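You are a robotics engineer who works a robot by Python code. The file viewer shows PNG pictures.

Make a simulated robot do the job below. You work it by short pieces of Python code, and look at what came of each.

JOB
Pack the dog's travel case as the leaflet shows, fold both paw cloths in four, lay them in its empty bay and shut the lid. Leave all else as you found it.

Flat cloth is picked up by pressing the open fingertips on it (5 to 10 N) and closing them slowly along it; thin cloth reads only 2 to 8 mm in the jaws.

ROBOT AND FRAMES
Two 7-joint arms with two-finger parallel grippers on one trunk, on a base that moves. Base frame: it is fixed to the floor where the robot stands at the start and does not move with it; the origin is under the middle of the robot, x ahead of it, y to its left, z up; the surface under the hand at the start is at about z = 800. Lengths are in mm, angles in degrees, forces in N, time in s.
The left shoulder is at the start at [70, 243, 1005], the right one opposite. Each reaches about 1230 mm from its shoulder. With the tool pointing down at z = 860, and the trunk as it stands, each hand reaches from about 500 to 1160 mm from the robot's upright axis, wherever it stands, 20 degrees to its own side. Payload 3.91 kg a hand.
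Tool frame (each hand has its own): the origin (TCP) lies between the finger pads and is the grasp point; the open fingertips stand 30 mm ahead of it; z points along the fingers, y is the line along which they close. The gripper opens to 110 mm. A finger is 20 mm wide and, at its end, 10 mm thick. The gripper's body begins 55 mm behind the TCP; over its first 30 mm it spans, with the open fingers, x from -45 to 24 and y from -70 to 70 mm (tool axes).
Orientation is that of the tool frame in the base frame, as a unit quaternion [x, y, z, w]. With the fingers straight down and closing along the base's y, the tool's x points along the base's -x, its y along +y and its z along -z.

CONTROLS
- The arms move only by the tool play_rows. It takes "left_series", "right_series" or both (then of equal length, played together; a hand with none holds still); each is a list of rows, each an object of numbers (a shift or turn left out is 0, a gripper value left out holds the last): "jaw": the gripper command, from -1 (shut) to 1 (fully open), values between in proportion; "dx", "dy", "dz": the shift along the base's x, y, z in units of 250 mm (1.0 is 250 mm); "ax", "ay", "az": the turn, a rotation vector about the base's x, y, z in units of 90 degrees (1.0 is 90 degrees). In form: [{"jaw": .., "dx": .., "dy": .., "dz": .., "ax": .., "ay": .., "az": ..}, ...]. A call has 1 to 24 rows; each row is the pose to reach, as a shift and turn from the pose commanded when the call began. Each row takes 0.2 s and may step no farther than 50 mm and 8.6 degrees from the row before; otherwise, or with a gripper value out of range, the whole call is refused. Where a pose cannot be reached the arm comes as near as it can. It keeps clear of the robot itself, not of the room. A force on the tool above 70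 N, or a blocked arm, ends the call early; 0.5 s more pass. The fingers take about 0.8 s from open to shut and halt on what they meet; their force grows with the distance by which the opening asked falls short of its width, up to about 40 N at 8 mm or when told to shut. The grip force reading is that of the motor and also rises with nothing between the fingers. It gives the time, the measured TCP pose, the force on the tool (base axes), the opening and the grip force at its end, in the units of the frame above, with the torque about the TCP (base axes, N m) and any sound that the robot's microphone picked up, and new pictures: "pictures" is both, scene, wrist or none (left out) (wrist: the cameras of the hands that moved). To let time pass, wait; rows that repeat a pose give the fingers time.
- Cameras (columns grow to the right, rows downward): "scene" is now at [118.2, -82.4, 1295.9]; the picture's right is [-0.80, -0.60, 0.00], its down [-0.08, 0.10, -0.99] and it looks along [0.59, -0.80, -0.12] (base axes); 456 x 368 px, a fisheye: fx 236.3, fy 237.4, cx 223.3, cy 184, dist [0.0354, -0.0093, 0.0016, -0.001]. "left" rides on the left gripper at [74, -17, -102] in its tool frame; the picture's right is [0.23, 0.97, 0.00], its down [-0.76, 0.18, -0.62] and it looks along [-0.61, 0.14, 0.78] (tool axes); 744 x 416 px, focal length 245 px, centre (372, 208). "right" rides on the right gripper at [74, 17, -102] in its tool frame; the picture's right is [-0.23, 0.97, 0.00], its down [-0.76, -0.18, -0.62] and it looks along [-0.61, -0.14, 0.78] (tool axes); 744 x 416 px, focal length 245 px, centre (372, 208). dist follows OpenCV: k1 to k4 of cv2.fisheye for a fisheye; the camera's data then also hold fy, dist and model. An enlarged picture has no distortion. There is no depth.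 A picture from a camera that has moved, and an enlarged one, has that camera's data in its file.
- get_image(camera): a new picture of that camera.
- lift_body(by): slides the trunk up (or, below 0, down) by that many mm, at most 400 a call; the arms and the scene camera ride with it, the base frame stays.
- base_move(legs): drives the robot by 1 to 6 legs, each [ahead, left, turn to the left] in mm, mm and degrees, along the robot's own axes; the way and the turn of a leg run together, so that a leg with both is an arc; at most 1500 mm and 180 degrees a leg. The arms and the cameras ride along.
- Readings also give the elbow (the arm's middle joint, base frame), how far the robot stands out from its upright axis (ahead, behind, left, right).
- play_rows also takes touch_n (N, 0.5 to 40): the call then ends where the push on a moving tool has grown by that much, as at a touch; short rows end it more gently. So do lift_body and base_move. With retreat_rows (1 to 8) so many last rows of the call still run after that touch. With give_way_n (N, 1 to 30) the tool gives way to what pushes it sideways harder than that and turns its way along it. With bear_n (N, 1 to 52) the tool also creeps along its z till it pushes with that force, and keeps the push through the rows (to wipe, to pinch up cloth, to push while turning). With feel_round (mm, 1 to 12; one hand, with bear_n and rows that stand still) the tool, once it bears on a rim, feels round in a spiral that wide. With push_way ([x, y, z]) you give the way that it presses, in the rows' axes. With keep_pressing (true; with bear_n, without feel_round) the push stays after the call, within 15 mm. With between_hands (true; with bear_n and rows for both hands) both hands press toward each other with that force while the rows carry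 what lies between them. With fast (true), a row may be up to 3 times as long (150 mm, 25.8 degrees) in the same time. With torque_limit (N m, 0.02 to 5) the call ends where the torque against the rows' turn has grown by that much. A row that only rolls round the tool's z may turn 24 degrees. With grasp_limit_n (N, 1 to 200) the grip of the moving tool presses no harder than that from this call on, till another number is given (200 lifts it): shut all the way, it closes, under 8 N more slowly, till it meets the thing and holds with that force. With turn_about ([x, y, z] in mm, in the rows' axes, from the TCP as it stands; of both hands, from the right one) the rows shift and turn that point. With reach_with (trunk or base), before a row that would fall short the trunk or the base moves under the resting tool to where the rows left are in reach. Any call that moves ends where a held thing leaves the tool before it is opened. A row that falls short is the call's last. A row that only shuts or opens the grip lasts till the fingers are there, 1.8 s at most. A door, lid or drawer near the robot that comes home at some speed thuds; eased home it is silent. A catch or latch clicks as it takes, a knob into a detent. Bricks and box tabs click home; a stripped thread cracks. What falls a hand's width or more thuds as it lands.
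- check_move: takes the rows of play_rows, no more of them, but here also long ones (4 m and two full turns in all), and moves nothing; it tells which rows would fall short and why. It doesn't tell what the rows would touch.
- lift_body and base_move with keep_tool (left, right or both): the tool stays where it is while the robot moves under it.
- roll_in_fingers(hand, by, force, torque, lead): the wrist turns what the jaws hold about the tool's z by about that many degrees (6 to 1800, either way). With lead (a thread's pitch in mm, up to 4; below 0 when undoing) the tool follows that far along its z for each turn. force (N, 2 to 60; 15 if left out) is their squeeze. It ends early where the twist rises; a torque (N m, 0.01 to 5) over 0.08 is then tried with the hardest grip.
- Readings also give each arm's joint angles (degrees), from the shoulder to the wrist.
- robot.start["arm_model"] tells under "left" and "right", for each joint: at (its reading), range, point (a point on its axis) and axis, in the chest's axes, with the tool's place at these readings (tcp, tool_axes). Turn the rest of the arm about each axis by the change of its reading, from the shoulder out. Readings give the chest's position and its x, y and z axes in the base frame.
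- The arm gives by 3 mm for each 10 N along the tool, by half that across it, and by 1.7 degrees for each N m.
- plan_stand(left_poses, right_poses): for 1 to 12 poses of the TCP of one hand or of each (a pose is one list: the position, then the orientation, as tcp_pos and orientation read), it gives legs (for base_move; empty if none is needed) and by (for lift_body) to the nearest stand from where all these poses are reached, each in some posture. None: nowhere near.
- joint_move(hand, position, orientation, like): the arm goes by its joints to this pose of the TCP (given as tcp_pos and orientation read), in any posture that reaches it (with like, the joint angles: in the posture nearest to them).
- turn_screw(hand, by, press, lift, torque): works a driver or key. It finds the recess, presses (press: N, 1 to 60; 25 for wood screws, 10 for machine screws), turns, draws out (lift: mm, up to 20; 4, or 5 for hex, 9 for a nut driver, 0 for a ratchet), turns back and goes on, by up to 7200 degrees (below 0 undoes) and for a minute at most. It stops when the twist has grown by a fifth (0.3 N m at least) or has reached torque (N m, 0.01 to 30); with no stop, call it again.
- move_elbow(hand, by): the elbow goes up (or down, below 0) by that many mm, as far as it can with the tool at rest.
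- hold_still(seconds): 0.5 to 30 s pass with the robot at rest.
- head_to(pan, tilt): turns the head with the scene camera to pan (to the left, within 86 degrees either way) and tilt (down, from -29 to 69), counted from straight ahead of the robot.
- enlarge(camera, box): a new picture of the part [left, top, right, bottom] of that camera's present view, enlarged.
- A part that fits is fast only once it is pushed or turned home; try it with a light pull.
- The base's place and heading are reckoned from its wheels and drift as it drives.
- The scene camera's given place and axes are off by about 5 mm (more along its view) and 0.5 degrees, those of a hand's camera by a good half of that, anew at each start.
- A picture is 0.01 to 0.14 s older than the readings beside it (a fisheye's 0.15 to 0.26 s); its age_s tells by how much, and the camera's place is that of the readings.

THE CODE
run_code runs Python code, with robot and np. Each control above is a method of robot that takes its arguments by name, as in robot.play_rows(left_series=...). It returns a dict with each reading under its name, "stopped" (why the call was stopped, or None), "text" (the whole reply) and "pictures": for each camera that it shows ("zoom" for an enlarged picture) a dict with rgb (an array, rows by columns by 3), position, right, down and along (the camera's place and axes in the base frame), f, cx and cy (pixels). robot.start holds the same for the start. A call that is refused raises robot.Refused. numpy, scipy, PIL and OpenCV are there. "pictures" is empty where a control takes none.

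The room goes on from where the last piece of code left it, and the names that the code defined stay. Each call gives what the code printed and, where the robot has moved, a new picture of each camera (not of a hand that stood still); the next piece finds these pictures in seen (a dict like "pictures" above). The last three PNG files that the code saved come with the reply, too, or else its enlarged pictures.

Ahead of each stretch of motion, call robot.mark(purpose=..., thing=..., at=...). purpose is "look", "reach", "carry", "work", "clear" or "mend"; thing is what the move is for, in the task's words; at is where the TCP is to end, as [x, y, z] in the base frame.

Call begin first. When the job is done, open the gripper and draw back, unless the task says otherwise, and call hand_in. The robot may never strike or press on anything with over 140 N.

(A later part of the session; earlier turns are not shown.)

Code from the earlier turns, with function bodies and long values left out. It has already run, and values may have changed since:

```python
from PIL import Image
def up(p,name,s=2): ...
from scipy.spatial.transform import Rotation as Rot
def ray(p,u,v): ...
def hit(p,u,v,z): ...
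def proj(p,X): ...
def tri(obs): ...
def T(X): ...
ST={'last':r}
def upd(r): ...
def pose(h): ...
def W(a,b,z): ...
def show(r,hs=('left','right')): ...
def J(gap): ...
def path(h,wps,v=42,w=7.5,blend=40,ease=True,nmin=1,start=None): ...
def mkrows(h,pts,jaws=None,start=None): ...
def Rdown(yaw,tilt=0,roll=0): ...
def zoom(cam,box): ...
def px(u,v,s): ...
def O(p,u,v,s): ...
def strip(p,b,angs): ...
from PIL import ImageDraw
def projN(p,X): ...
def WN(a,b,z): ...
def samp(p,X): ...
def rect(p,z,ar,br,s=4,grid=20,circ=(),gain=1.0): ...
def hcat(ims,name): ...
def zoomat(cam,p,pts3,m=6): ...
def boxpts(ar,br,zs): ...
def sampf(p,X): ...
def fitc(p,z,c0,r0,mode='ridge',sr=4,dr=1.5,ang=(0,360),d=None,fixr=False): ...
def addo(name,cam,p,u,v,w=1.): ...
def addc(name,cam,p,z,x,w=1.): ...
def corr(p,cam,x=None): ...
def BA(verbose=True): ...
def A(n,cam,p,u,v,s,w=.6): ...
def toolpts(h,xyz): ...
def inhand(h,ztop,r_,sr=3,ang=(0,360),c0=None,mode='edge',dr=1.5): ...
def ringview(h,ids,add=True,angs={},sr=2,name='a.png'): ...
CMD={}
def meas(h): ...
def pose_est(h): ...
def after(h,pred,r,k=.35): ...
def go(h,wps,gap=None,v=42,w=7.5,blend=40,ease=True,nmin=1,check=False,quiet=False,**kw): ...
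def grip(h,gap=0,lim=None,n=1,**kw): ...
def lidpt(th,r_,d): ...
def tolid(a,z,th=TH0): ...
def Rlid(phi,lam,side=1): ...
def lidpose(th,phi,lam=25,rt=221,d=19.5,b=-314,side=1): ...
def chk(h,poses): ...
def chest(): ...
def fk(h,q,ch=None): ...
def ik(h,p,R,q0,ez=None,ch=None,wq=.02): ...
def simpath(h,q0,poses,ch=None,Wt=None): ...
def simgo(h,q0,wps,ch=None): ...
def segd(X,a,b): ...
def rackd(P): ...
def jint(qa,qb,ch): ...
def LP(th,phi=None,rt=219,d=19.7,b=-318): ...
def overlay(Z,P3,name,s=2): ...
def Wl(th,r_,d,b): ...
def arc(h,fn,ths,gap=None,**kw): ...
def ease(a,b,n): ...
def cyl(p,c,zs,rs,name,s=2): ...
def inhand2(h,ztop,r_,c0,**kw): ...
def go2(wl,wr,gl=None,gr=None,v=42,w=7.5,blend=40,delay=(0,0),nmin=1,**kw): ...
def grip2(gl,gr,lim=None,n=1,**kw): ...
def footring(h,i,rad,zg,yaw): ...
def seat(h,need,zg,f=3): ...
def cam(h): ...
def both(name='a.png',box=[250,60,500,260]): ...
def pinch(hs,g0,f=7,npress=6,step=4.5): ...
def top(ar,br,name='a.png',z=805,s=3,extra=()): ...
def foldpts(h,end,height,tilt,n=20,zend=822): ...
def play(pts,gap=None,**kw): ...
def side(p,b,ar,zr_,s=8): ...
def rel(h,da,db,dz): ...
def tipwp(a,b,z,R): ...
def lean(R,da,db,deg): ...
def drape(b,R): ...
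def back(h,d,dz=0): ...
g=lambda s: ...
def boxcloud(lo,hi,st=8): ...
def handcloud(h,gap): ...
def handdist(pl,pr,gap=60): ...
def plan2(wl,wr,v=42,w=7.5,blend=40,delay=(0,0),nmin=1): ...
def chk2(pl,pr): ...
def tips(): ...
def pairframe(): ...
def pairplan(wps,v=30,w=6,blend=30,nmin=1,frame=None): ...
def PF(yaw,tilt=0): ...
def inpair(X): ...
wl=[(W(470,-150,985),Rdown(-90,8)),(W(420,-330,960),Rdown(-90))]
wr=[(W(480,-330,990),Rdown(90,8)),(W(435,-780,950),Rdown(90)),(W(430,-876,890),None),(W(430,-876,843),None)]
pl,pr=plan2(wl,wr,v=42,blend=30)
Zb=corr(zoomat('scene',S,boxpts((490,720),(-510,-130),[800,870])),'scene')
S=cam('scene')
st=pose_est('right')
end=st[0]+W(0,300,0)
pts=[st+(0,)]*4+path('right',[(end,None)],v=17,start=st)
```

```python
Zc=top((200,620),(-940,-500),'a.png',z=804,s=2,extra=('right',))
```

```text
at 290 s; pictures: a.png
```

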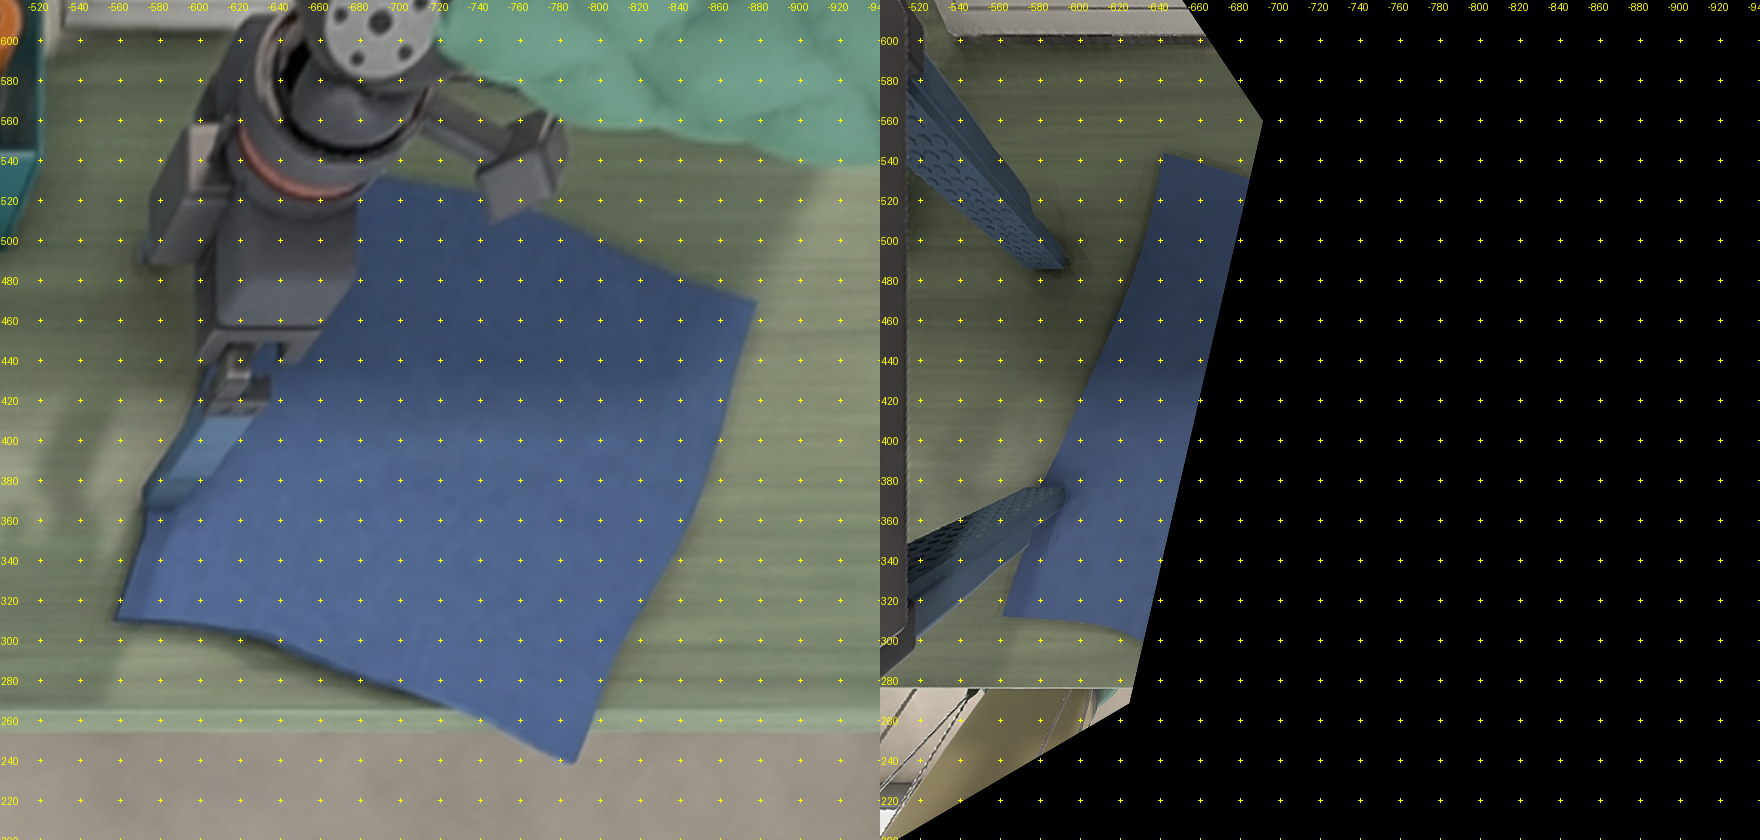

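```python
RL=Rdown(-90-18);RR=Rdown(90-21)
wl=[(W(423,-590,900),None),(W(423,-626,870),RL),(W(423,-626,841),RL)]
wl=[(W(423,-600,890),RL),(W(423,-626,841),RL)]
wr=[(rel('right',0,0,22),None),(W(366,-805,868),RR),(W(362,-818,841),RR)]
pl,pr=plan2(wl,wr,v=36,blend=20,delay=(2,0))
chk2(pl,pr);print(handdist(pl,pr,80))
for a,b in zip(pl,pr): print(T(a[0]).round(),T(b[0]).round())
```

```text
13 every row is in reach
[143, 158, 164, 152, 140, 128, 116, 106, 96, 87, 81, 80, 78]
[ 420. -330.  960.] [ 430. -581.  845.]
[ 420. -330.  960.] [ 426. -596.  855.]
[ 420. -347.  955.] [ 419. -619.  858.]
[ 421. -381.  947.] [ 413. -643.  859.]
[ 421. -415.  938.] [ 406. -667.  860.]
[ 421. -449.  929.] [ 399. -691.  862.]
[ 422. -484.  920.] [ 392. -715.  863.]
[ 422. -518.  911.] [ 385. -738.  864.]
[ 422. -552.  903.] [ 378. -762.  866.]
[ 423. -585.  893.] [ 371. -786.  867.]
[ 423. -610.  872.] [ 366. -805.  860.]
[ 423. -621.  850.] [ 363. -815.  848.]
[ 423. -626.  841.] [ 362. -818.  841.]
at 290 s; pictures: scene
```

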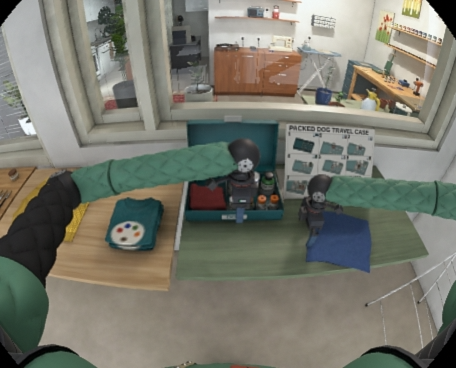

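```python
robot.mark(purpose='reach',thing='blue paw cloth',at=[float(x) for x in W(423,-626,841)])
wr=[(rel('right',0,0,30),None),(W(366,-805,872),RR),(W(362,-818,841),RR)]
r=go2(wl,wr,gl=60,gr=lambda s:110 if s<1 else 60,v=36,blend=16,delay=(2,0))
Zc=top((200,620),(-940,-500),'a.png',z=804,s=1.6,extra=('left','right'))
```

```text
t 292.8 stopped None base [-275.3, -195.4, -17.5]
left T [ 422.76 -627.83  840.4 ] q [0.888, 0.46, 0.003, 0.002] F [-0.4, -1.3, 0.2] tq [0.04, -0.02, 0.0] gap 59.7 gf 0.1
   elbowT [ 354.01 -125.45 1044.5 ] j [66.3, -6.2, -90.1, 80.4, 65.7, -88.3, -20.6]
right T [ 362.65 -816.96  840.3 ] q [-0.435, 0.9, -0.003, -0.002] F [0.8, -0.2, -0.1] tq [0.03, 0.0, 0.0] gap 59.8 gf 0.0
   elbowT [  -35.75 -1045.54  1223.8 ] j [74.9, 82.6, -101.9, 115.3, 75.1, -66.9, -33.1]
at 293 s; pictures: scene, right, left
```

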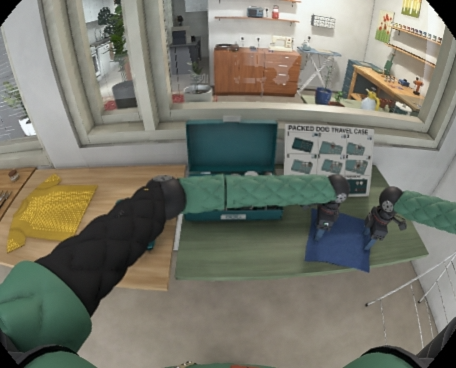

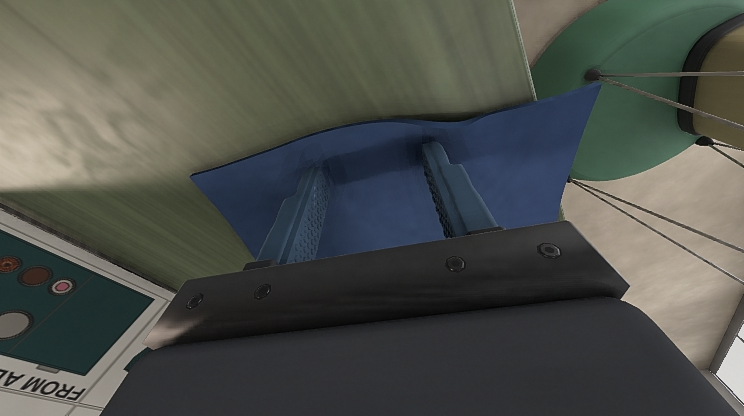

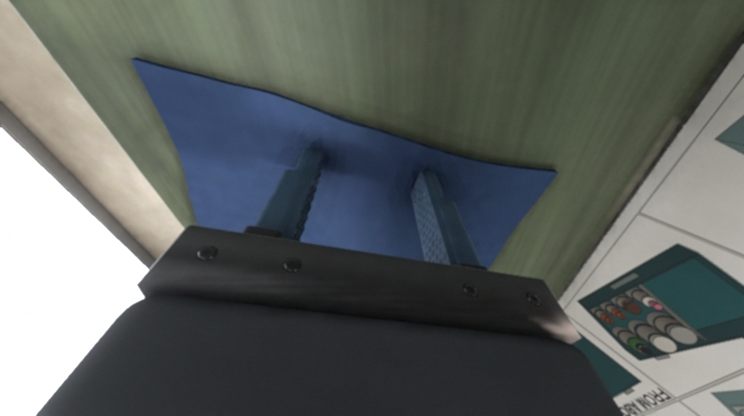

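```python
Zc=top((200,620),(-940,-500),'c.png',z=804,s=1.5,extra=('left','right'))
```

```text
at 293 s; pictures: c.png
```

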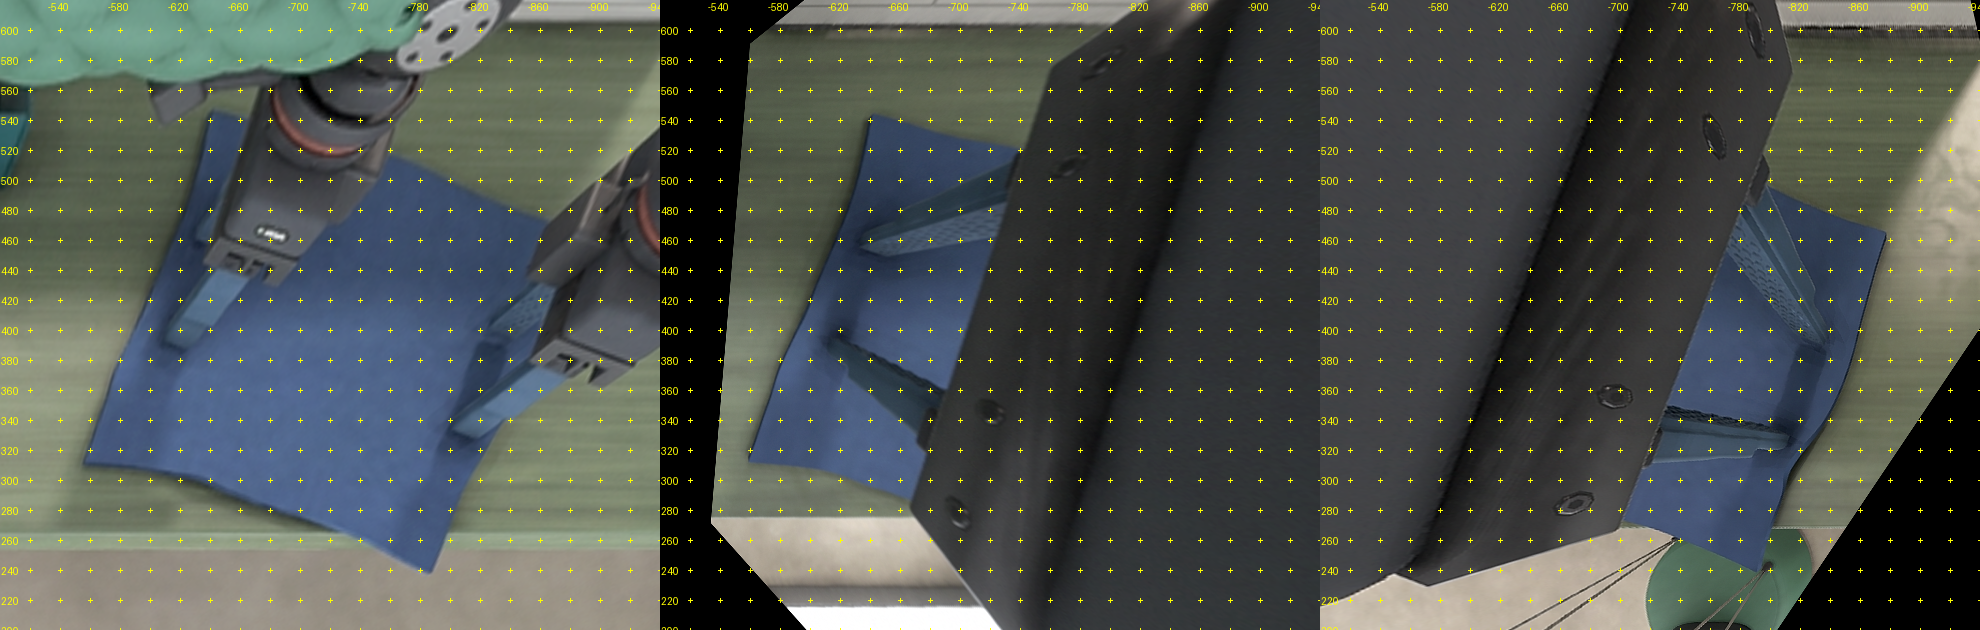

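```python
robot.mark(purpose='reach',thing='blue paw cloth',at=[float(x) for x in W(423,-627,833)])
r=pinch(('left','right'),60,f=7.5,npress=4,step=5)
both('b.png');
```

```text
t 301.6 stopped None base [-275.3, -195.4, -17.5]
left T [ 422.22 -627.79  833.1 ] q [0.888, 0.46, 0.0, 0.001] F [0.7, -0.4, 10.1] tq [0.02, -0.05, 0.04] gap 8.2 gf 12.1
   elbowT [ 351.58 -127.06 1041.6 ] j [65.8, -6.3, -90.1, 79.8, 65.4, -87.9, -21.1]
right T [ 364.04 -816.73  834.6 ] q [-0.435, 0.9, -0.001, -0.002] F [1.1, 1.3, 6.6] tq [-0.01, 0.0, -0.01] gap 9.0 gf 30.9
   elbowT [  -34.5 -1046.2  1220.8] j [73.9, 82.2, -101.6, 114.6, 75.0, -66.2, -33.2]
at 302 s; pictures: scene, right, left, b.png
```

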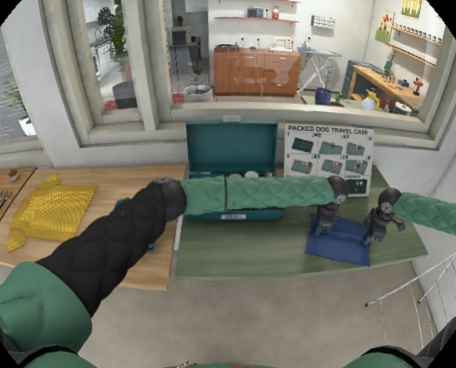

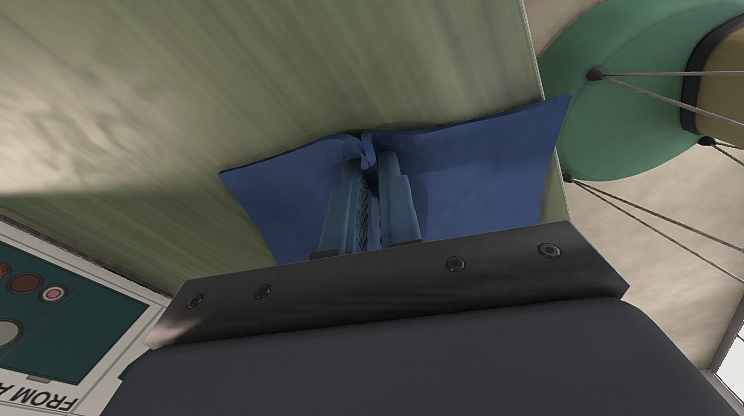

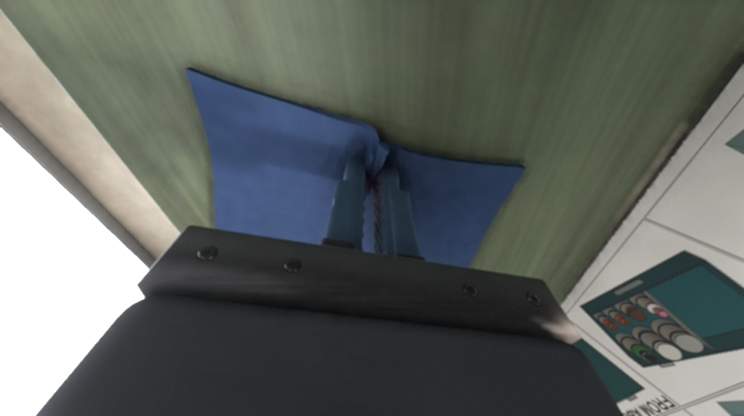

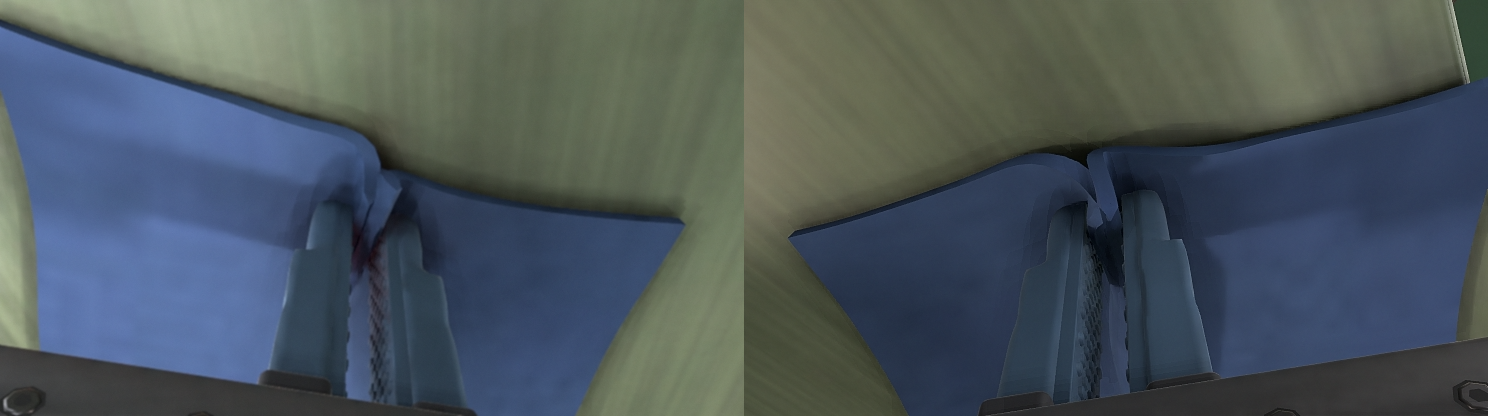

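```python
c0,F0=pairframe();print(T(c0),F0.as_euler('xyz',degrees=True))
pp,fr=pairplan([(W(392,-720,850),F0),(W(374,-712,945),PF(0))],v=22,w=4,blend=20)
chk2(pp['left'],pp['right'])
robot.mark(purpose='work',thing='blue paw cloth',at=[float(x) for x in pp['left'][-1][0]])
r=play(pp)
S=cam('scene');Zc=zoomat('scene',S,boxpts((330,430),(-880,-560),[800,1000]));Image.fromarray(Zc['rgb']).save('d.png')
```

```text
[ 393.18 -722.29  803.85] [  0.     0.   -17.12]
9 every row is in reach
t 304.4 stopped None base [-275.3, -195.4, -17.5]
left T [ 374.99 -613.01  971.3 ] q [0.81, 0.586, 0.001, 0.001] F [-0.2, -1.2, -0.7] tq [-0.05, 0.0, -0.05] gap 7.5 gf 11.8
   elbowT [ 368.48 -110.83 1079.7 ] j [69.9, -4.7, -82.7, 92.7, 69.6, -99.2, 3.7]
right T [ 372.27 -810.89  969.8 ] q [-0.563, 0.826, 0.0, -0.003] F [0.4, 2.0, 0.7] tq [0.02, -0.01, -0.02] gap 8.4 gf 28.9
   elbowT [  -63.88 -1051.79  1245.8 ] j [79.8, 85.8, -92.5, 119.8, 82.2, -79.5, -51.4]
at 305 s; pictures: scene, right, left, d.png
```

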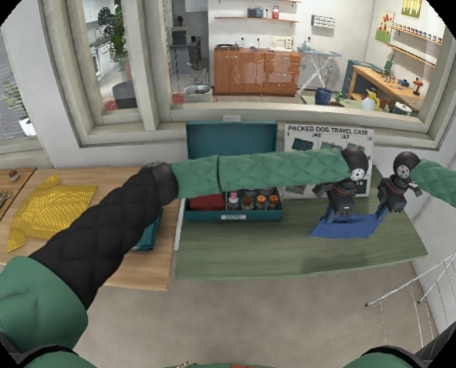

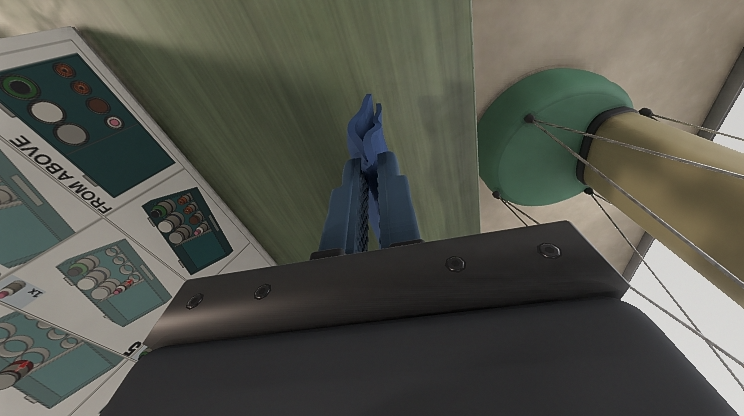

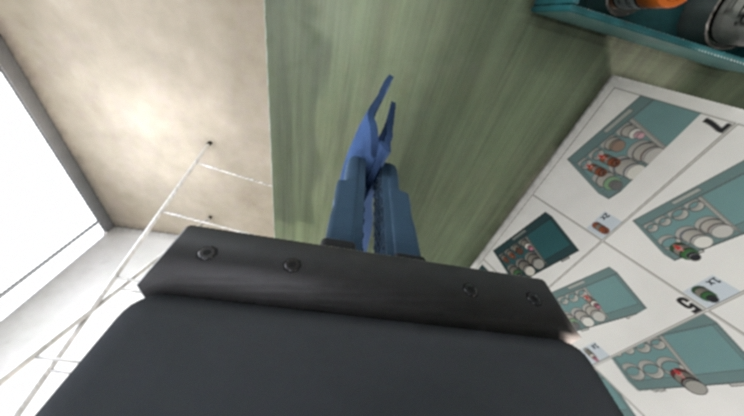

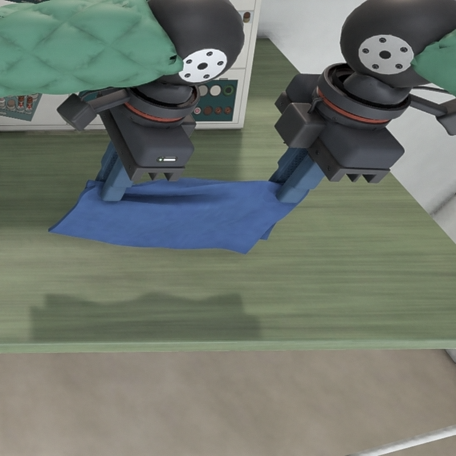

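```python
Zc=corr(zoomat('scene',S,boxpts((370,378),(-880,-560),[810,960])),'scene')
s=3;bb=np.arange(-540,-900,-1/s);zz=np.arange(980,790,-1/s)
im=Image.fromarray(samp(Zc,WN(np.array(373.),bb[None,:],zz[:,None])).astype(np.uint8));d=ImageDraw.Draw(im)
for z in range(800,980,20):
    d.text((1,(980-z)*s-5),str(z),fill=(255,255,0))
    for b in range(-880,-540,20): x=(-540-b)*s;y=(980-z)*s;d.line([(x-2,y),(x+2,y)],fill=(255,255,0))
for b in range(-880,-540,20): d.text(((-540-b)*s-12,1),str(b),fill=(255,255,0))
im.save('e.png')
pp,fr2=pairplan([(W(380,-712,912),PF(0)),(W(432,-712,860),PF(0,-18)),(W(480,-712,819),PF(0,-35))],v=13,w=4,blend=20,frame=fr)
chk2(pp['left'],pp['right'])
for h in pp: print(T(pp[h][-1][0]+pp[h][-1][1].apply([0,0,30])),T(pp[h][-1][1].apply([0,0,1])))
```

```text
15 every row is in reach
[ 479.29 -613.07  817.32] [-0.57  0.   -0.82]
[ 475.51 -811.03  815.8 ] [-0.58 -0.   -0.82]
at 305 s; pictures: scene, e.png
```

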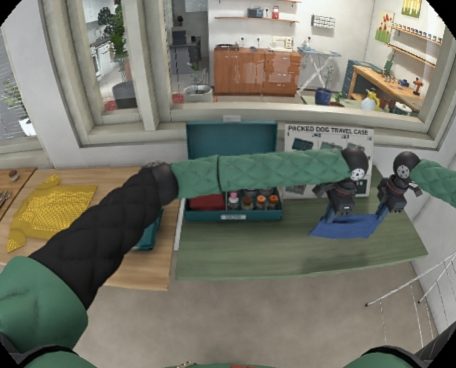

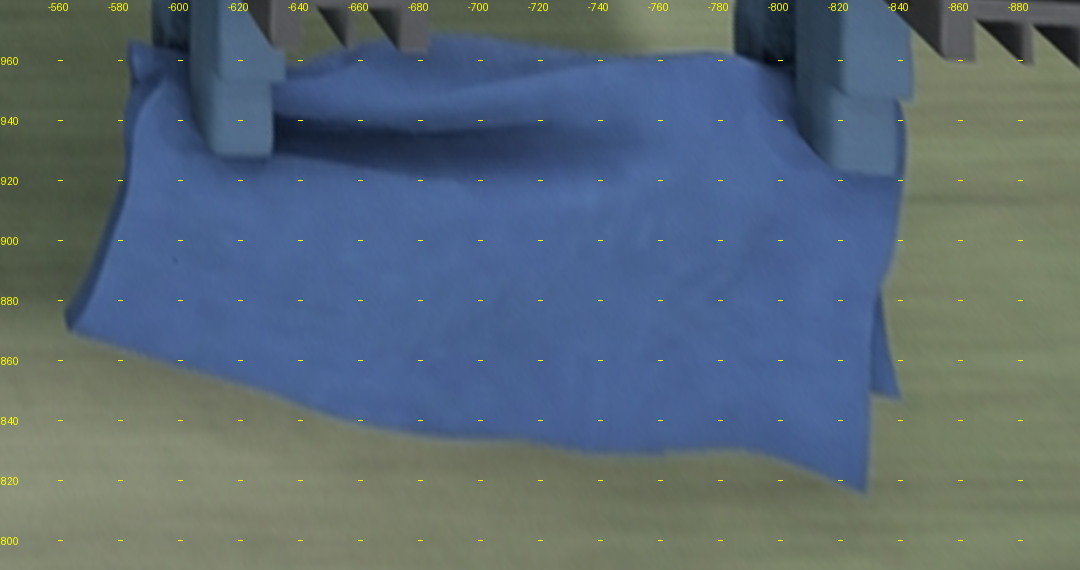

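```python
pp,fr2=pairplan([(W(382,-712,917),PF(0)),(W(436,-712,864),PF(0,-18)),(W(484,-712,822),PF(0,-35))],v=13,w=4,blend=20,frame=fr)
robot.mark(purpose='work',thing='blue paw cloth',at=[float(x) for x in pp['left'][-1][0]])
r=play(pp)
Zc=top((300,600),(-900,-530),'f.png',z=808,s=2,extra=('left','right'))
```

```text
t 308.3 stopped None base [-275.3, -195.4, -17.5]
left T [ 499.98 -613.03  841.3 ] q [0.774, 0.559, -0.179, -0.239] F [0.2, -1.4, 0.2] tq [-0.01, -0.02, 0.02] gap 7.7 gf 11.0
   elbowT [ 329.94 -187.78 1029.3 ] j [62.8, -13.0, -76.1, 50.5, 87.6, -103.5, -26.9]
right T [ 495.91 -811.96  844.5 ] q [-0.538, 0.787, 0.236, -0.186] F [-0.2, 1.6, 0.4] tq [0.01, 0.0, -0.05] gap 7.9 gf 27.8
   elbowT [ 160.57 -961.2  1179.8 ] j [76.2, 59.7, -99.3, 82.7, 98.7, -99.9, -63.1]
at 308 s; pictures: scene, right, left
```

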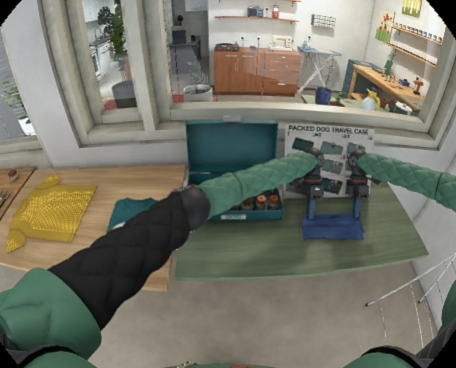

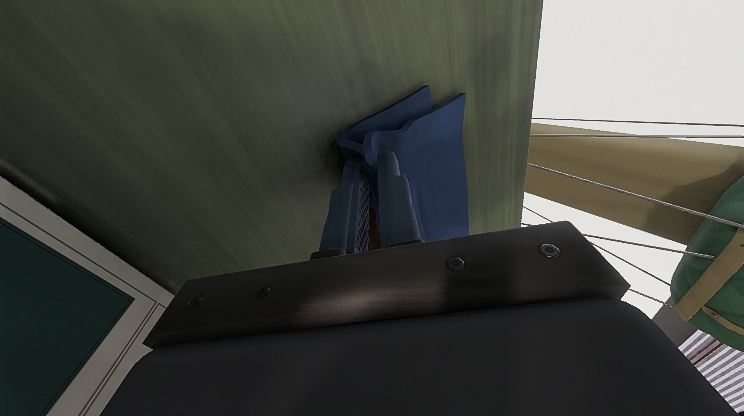

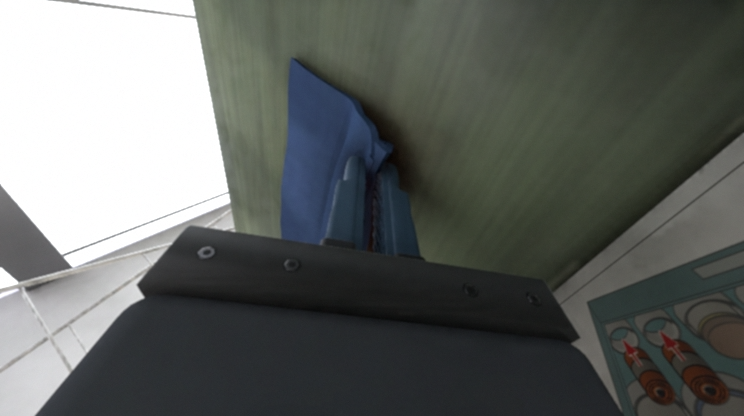

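```python
Zc=top((320,560),(-880,-550),'f.png',z=808,s=2,extra=('left','right'))
both('b.png',box=[230,40,520,250]);
```

```text
at 308 s; pictures: f.png, b.png
```

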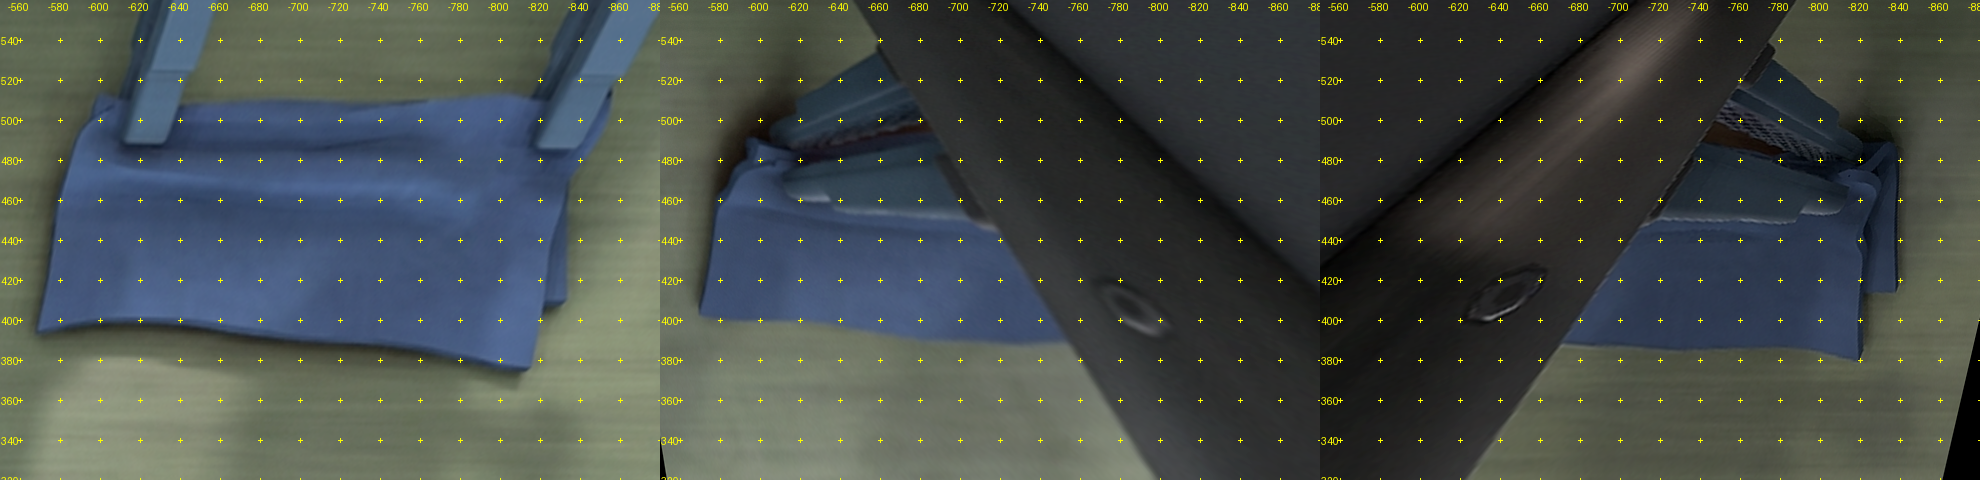

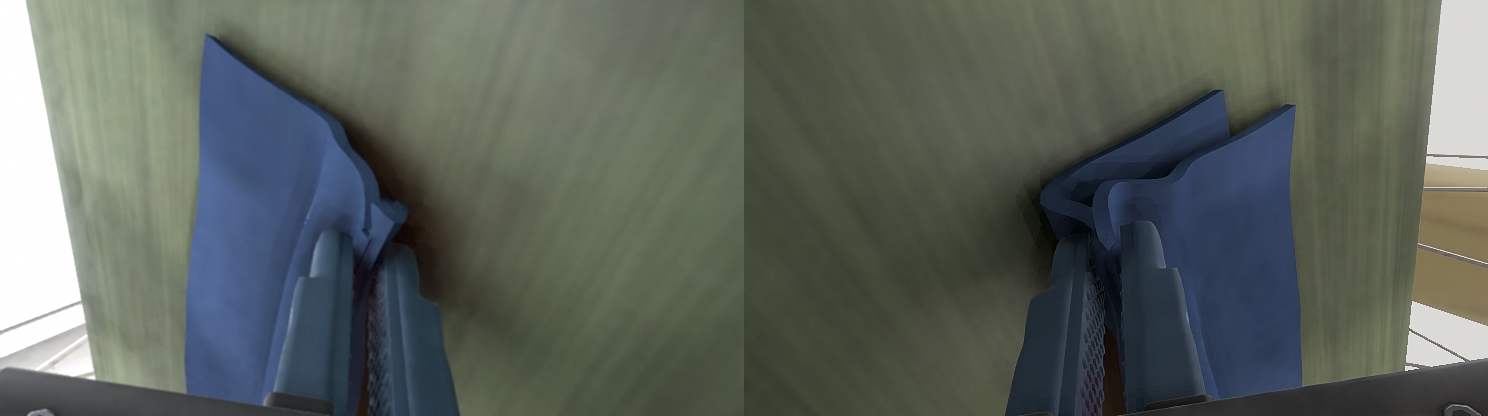

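```python
zl,zr=both('b.png',box=[310,50,490,200])
def side(p,b,ar=(360,520),zr_=(790,860),s=6):
    aa=np.arange(ar[0],ar[1],1/s);zz=np.arange(zr_[1],zr_[0],-1/s)
    im=samp(p,WN(aa[None,:],np.array(float(b)),zz[:,None]))
    im=Image.fromarray(np.clip(255*(im/255.)**(1/1.5),0,255).astype(np.uint8));d=ImageDraw.Draw(im)
    for z in range(zr_[0],zr_[1],10):
        d.text((1,(zr_[1]-z)*s-5),str(z),fill=(255,255,0))
        for a in range(ar[0],ar[1],10): x=(a-ar[0])*s;y=(zr_[1]-z)*s;d.line([(x-2,y),(x+2,y)],fill=(255,255,0))
    for a in range(ar[0],ar[1],20): d.text(((a-ar[0])*s-8,1),str(a),fill=(255,255,0))
    return im
hcat([side(zr,-833),side(zl,-585)],'e.png')
```

```text
at 308 s; pictures: b.png, e.png
```

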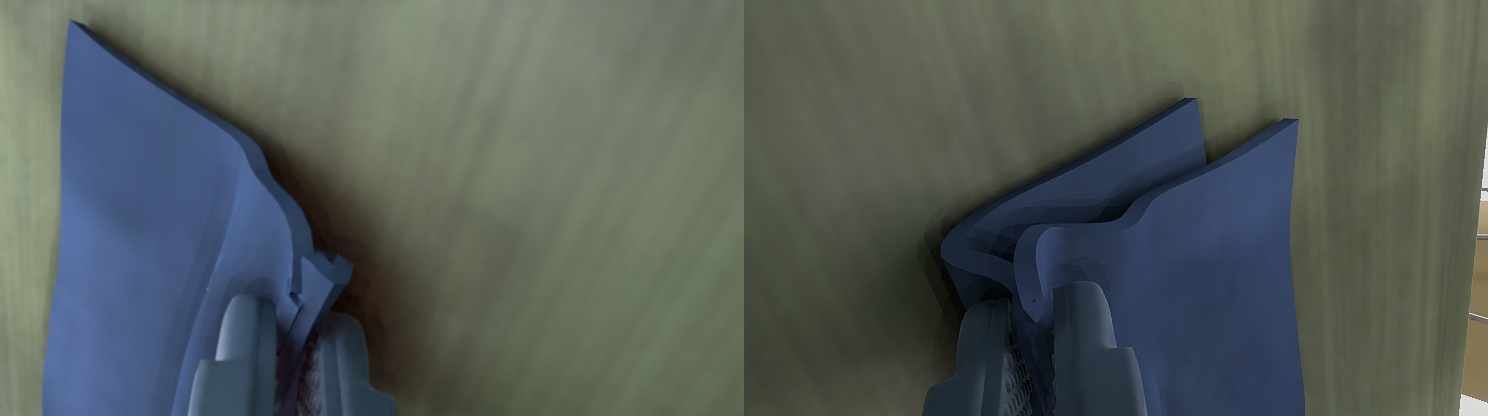

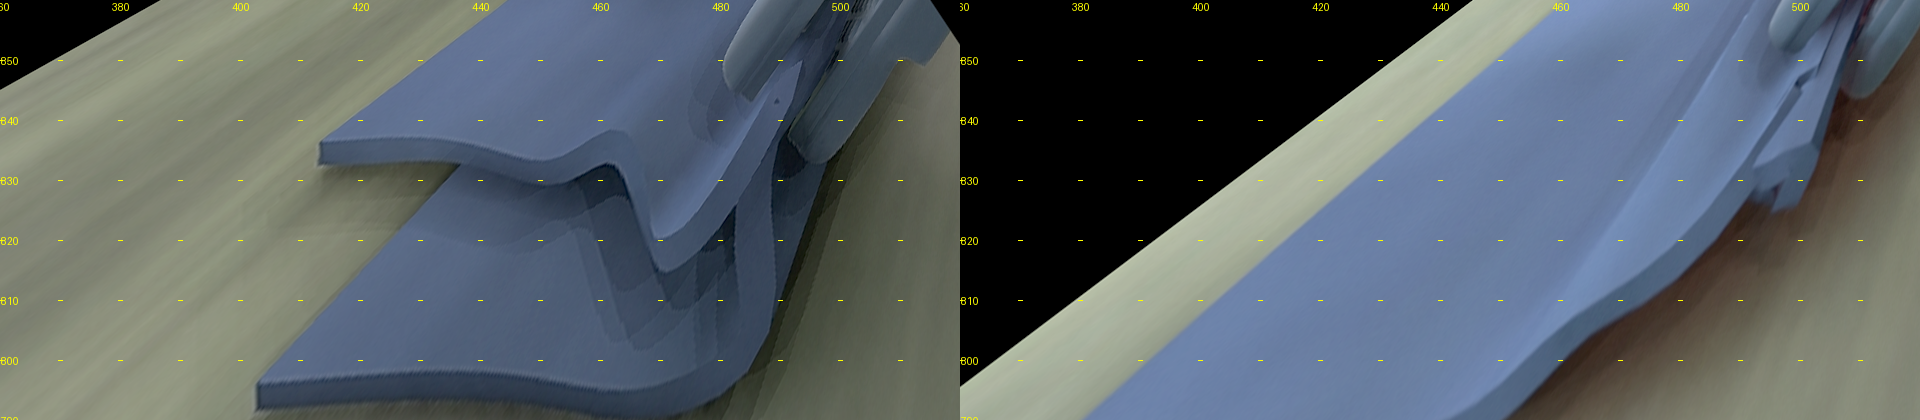

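```python
def fakecam(h,Tp,q):
    R=Rot.from_quat(q);p=W(*Tp)
    now=cam(h);pn,Rn=meas(h);D=R*Rn.inv()
    c=dict(now);c['position']=p+D.apply(now['position']-pn)
    for k in('right','down','along'):c[k]=D.apply(now[k])
    return c
def rayp(c,u,v):
    d=np.array(c['along'])+np.array(c['right'])*(u-c['cx'])/c['f']+np.array(c['down'])*(v-c['cy'])/c['f'];return np.array(c['position']),d/np.linalg.norm(d)
def meet(r1,r2):
    A=np.zeros((3,3));bb=np.zeros(3)
    for o,d in (r1,r2):M=np.eye(3)-np.outer(d,d);A+=M;bb+=M@o
    X=np.linalg.solve(A,bb);return T(X).round(1),round(2*np.linalg.norm((np.eye(3)-np.outer(r1[1],r1[1]))@(X-r1[0])),1)
cr=fakecam('right',(372.27,-810.89,969.8),[-0.563,0.826,0,-0.003]);cl=fakecam('left',(374.99,-613.01,971.3),[0.81,0.586,0.001,0.001])
so=np.array(cam('scene')['position'])
def sray(b,z):d=W(373,b,z)-so;return so,d/np.linalg.norm(d)
for nm,s_ in(('near',sray(-829,816)),('far',sray(-841,848))):
    for uv in((369,95),(381,104)): print(nm,uv,meet(s_,rayp(cr,*uv)))
for uv in((390,78),(393,103)): print('left near',uv,meet(sray(-563,872),rayp(cl,*uv)))
o,d=rayp(cl,393,103)
for z in(880,870,860,850,840,830):print(T(o+d*(z-o[2])/d[2]).round())
```

```text
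near (369, 95) (array([ 370.8, -825.7,  819.9]), np.float64(0.6))
near (381, 104) (array([ 362.5, -816.9,  831.2]), np.float64(1.7))
far (369, 95) (array([ 368., -834.,  856.]), np.float64(0.6))
far (381, 104) (array([ 360.9, -826.3,  865.1]), np.float64(1.3))
left near (390, 78) (array([ 385.3, -572.3,  853.7]), np.float64(2.2))
left near (393, 103) (array([ 397.7, -588.7,  833.7]), np.float64(16.5))
[ 389. -585.  880.]
[ 390. -587.  870.]
[ 392. -590.  860.]
[ 393. -593.  850.]
[ 394. -595.  840.]
[ 396. -598.  830.]
at 308 s; pictures: none, as the robot has not moved
```

```python
def PF2(yaw,tilt=0): return lean(Rot.from_euler('z',yaw,degrees=True),-np.cos(np.radians(yaw)),-np.sin(np.radians(yaw)),tilt)
upw=[(W(494,-707,880),PF2(6,-14)),(W(506,-693,944),PF2(15))]
dnw=[(W(499,-695,918),PF2(15)),(W(448,-709,865),PF2(15,9)),(W(401,-721,822),PF2(15,20))]
pp,fr3=pairplan(upw+dnw,v=22,w=6,blend=15,frame=fr2)
chk2(pp['left'],pp['right'])
```

```text
16 every row is in reach
at 308 s; pictures: scene
```

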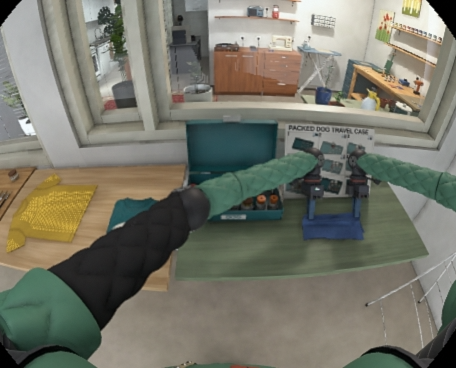

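```python
for h in('left','right'):
    o=simpath(h,ST['last'][h+'_joint angles'],[x[:2] for x in pp[h]])
    for (q,P,e),x in list(zip(o,pp[h]))[::2]+[(o[-1],pp[h][-1])]: print(h,T(x[0]).round(),q.round(),'elbow',T(P[3]).round(),round(e,1))
```

```text
left [ 499. -612.  852.] [  64.  -12.  -76.   53.   87. -103.  -24.] elbow [ 342. -183. 1039.] 0.0
left [ 494. -609.  887.] [ 66.  -8. -77.  65.  82. -99. -15.] elbow [ 357. -148. 1051.] 0.0
left [ 489. -605.  923.] [ 69.  -6. -79.  74.  76. -97.  -5.] elbow [ 370. -125. 1072.] 0.0
left [ 481. -599.  961.] [ 72.  -4. -80.  81.  71. -98.   5.] elbow [ 381. -112. 1096.] 0.0
left [ 466. -601.  938.] [ 70.  -4. -82.  82.  68. -97.   8.] elbow [ 377. -111. 1085.] 0.0
left [ 435. -610.  907.] [ 69.  -5. -86.  86.  63. -96.  13.] elbow [ 372. -117. 1073.] 0.0
left [ 402. -619.  877.] [ 69.  -6. -90.  88.  56. -96.  18.] elbow [ 367. -129. 1064.] 0.0
left [ 372. -626.  852.] [ 68.  -8. -95.  90.  51. -96.  23.] elbow [ 361. -145. 1058.] 0.0
left [ 367. -628.  848.] [ 68.  -8. -96.  90.  50. -97.  24.] elbow [ 359. -148. 1057.] 0.0
right [ 498. -810.  852.] [  77.   60.  -99.   84.   98. -100.  -64.] elbow [ 159. -970. 1187.] 0.0
right [ 505. -807.  885.] [ 79.  64. -97.  91.  93. -93. -64.] elbow [ 131. -990. 1205.] 0.0
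right [ 514. -801.  921.] [ 81.  68. -95.  96.  89. -87. -65.] elbow [  106. -1004.  1219.] 0.0
right [ 527. -792.  959.] [ 83.  70. -93. 100.  86. -83. -69.] elbow [   90. -1012.  1229.] 0.0
right [ 515. -794.  936.] [ 81.  71. -93. 102.  84. -78. -70.] elbow [   75. -1018.  1224.] 0.0
right [ 484. -802.  905.] [ 78.  76. -94. 107.  80. -70. -68.] elbow [   35. -1032.  1221.] 0.0
right [ 451. -811.  875.] [ 75.  80. -96. 111.  75. -60. -67.] elbow [   -7. -1044.  1221.] 0.0
right [ 422. -818.  849.] [ 72.  84. -97. 114.  70. -50. -64.] elbow [  -44. -1052.  1225.] 0.0
right [ 416. -820.  845.] [ 71.  85. -98. 115.  68. -48. -64.] elbow [  -49. -1053.  1225.] 0.0
at 308 s; pictures: none, as the robot has not moved
```

```python
pp,fr3=pairplan(upw,v=20,w=5,blend=15,frame=fr2)
robot.mark(purpose='mend',thing='blue paw cloth',at=[float(x) for x in pp['left'][-1][0]])
r=play(pp)
S=cam('scene');Zc=zoomat('scene',S,boxpts((440,560),(-860,-540),[800,1000]));Image.fromarray(Zc['rgb']).save('d.png')
zl,zr=both('b.png',box=[290,40,470,200])
```

```text
t 310.8 stopped None base [-275.3, -195.4, -17.5]
left T [ 480.76 -597.28  970.2 ] q [0.728, 0.685, 0.003, 0.001] F [-0.1, -2.5, 0.0] tq [-0.03, 0.09, -0.03] gap 7.7 gf 10.9
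   elbowT [ 376.31 -101.75 1099.3 ] j [72.3, -3.7, -81.1, 82.3, 70.3, -97.0, 7.4]
right T [ 528.77 -790.8   969.6 ] q [-0.666, 0.746, -0.003, 0.0] F [0.1, 1.1, -0.1] tq [0.04, 0.0, -0.03] gap 8.3 gf 28.7
   elbowT [   78.76 -1011.01  1231.1 ] j [84.5, 70.3, -94.7, 101.9, 85.3, -80.3, -69.1]
at 312 s; pictures: scene, right, left, d.png, b.png
```

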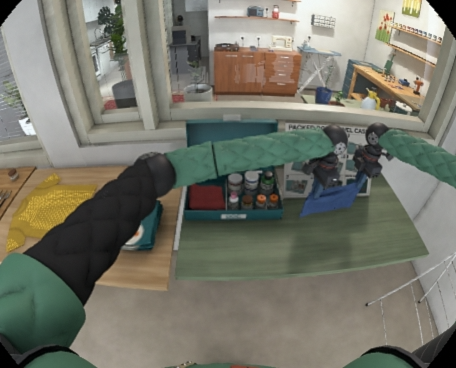

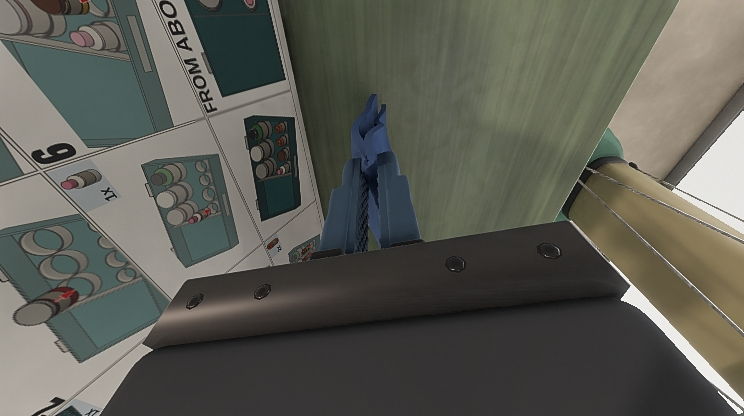

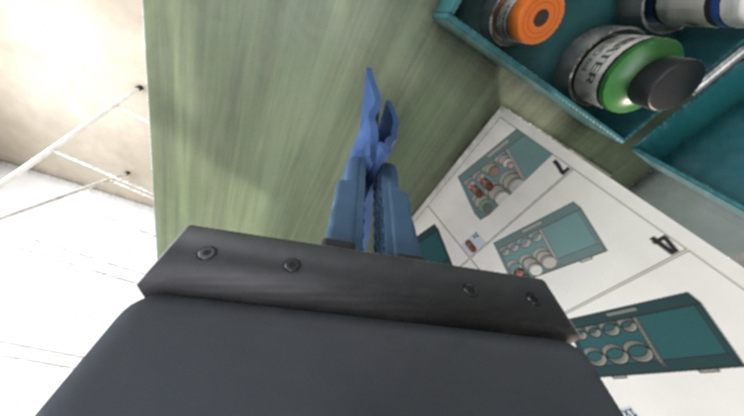

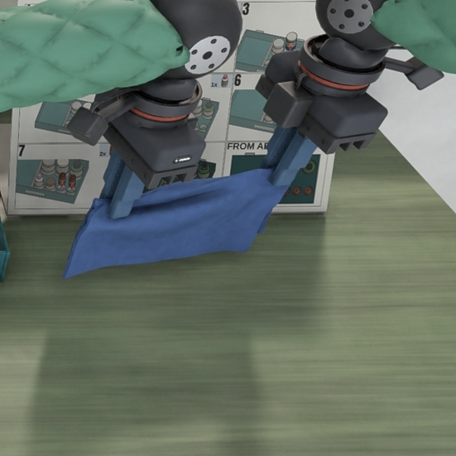

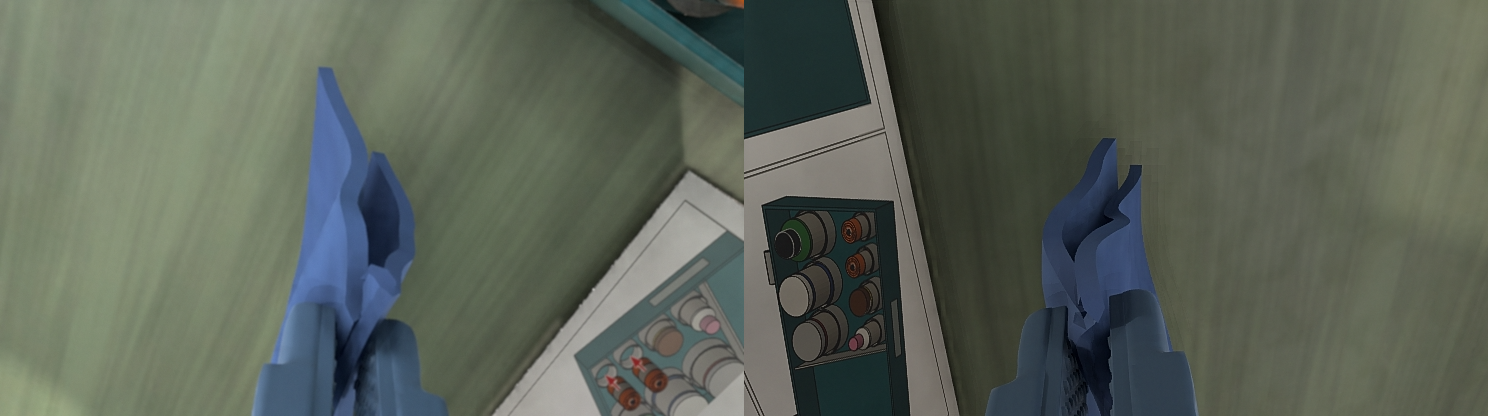

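```python
pp,fr4=pairplan(dnw,v=13,w=4,blend=20,frame=fr3)
robot.mark(purpose='work',thing='blue paw cloth',at=[float(x) for x in pp['left'][-1][0]])
r=play(pp)
Zc=top((330,590),(-880,-550),'f.png',z=808,s=2,extra=('left','right'))
zl,zr=both('b.png',box=[230,40,520,250])
```

```text
t 315.2 stopped None base [-275.3, -195.4, -17.5]
left T [ 368.   -626.75  846.7 ] q [0.716, 0.675, 0.123, 0.125] F [0.1, -2.0, 0.3] tq [-0.08, 0.04, 0.01] gap 7.7 gf 11.1
   elbowT [ 352.81 -140.93 1055.5 ] j [67.6, -8.0, -96.8, 90.5, 49.1, -95.4, 24.4]
right T [ 415.86 -820.11  845.4 ] q [-0.656, 0.734, -0.123, 0.122] F [0.1, 2.7, 0.9] tq [0.06, 0.01, 0.01] gap 8.2 gf 28.2
   elbowT [  -53.29 -1050.44  1224.4 ] j [70.5, 84.2, -98.1, 114.6, 66.3, -47.3, -62.3]
at 315 s; pictures: scene, right, left, f.png, b.png
```

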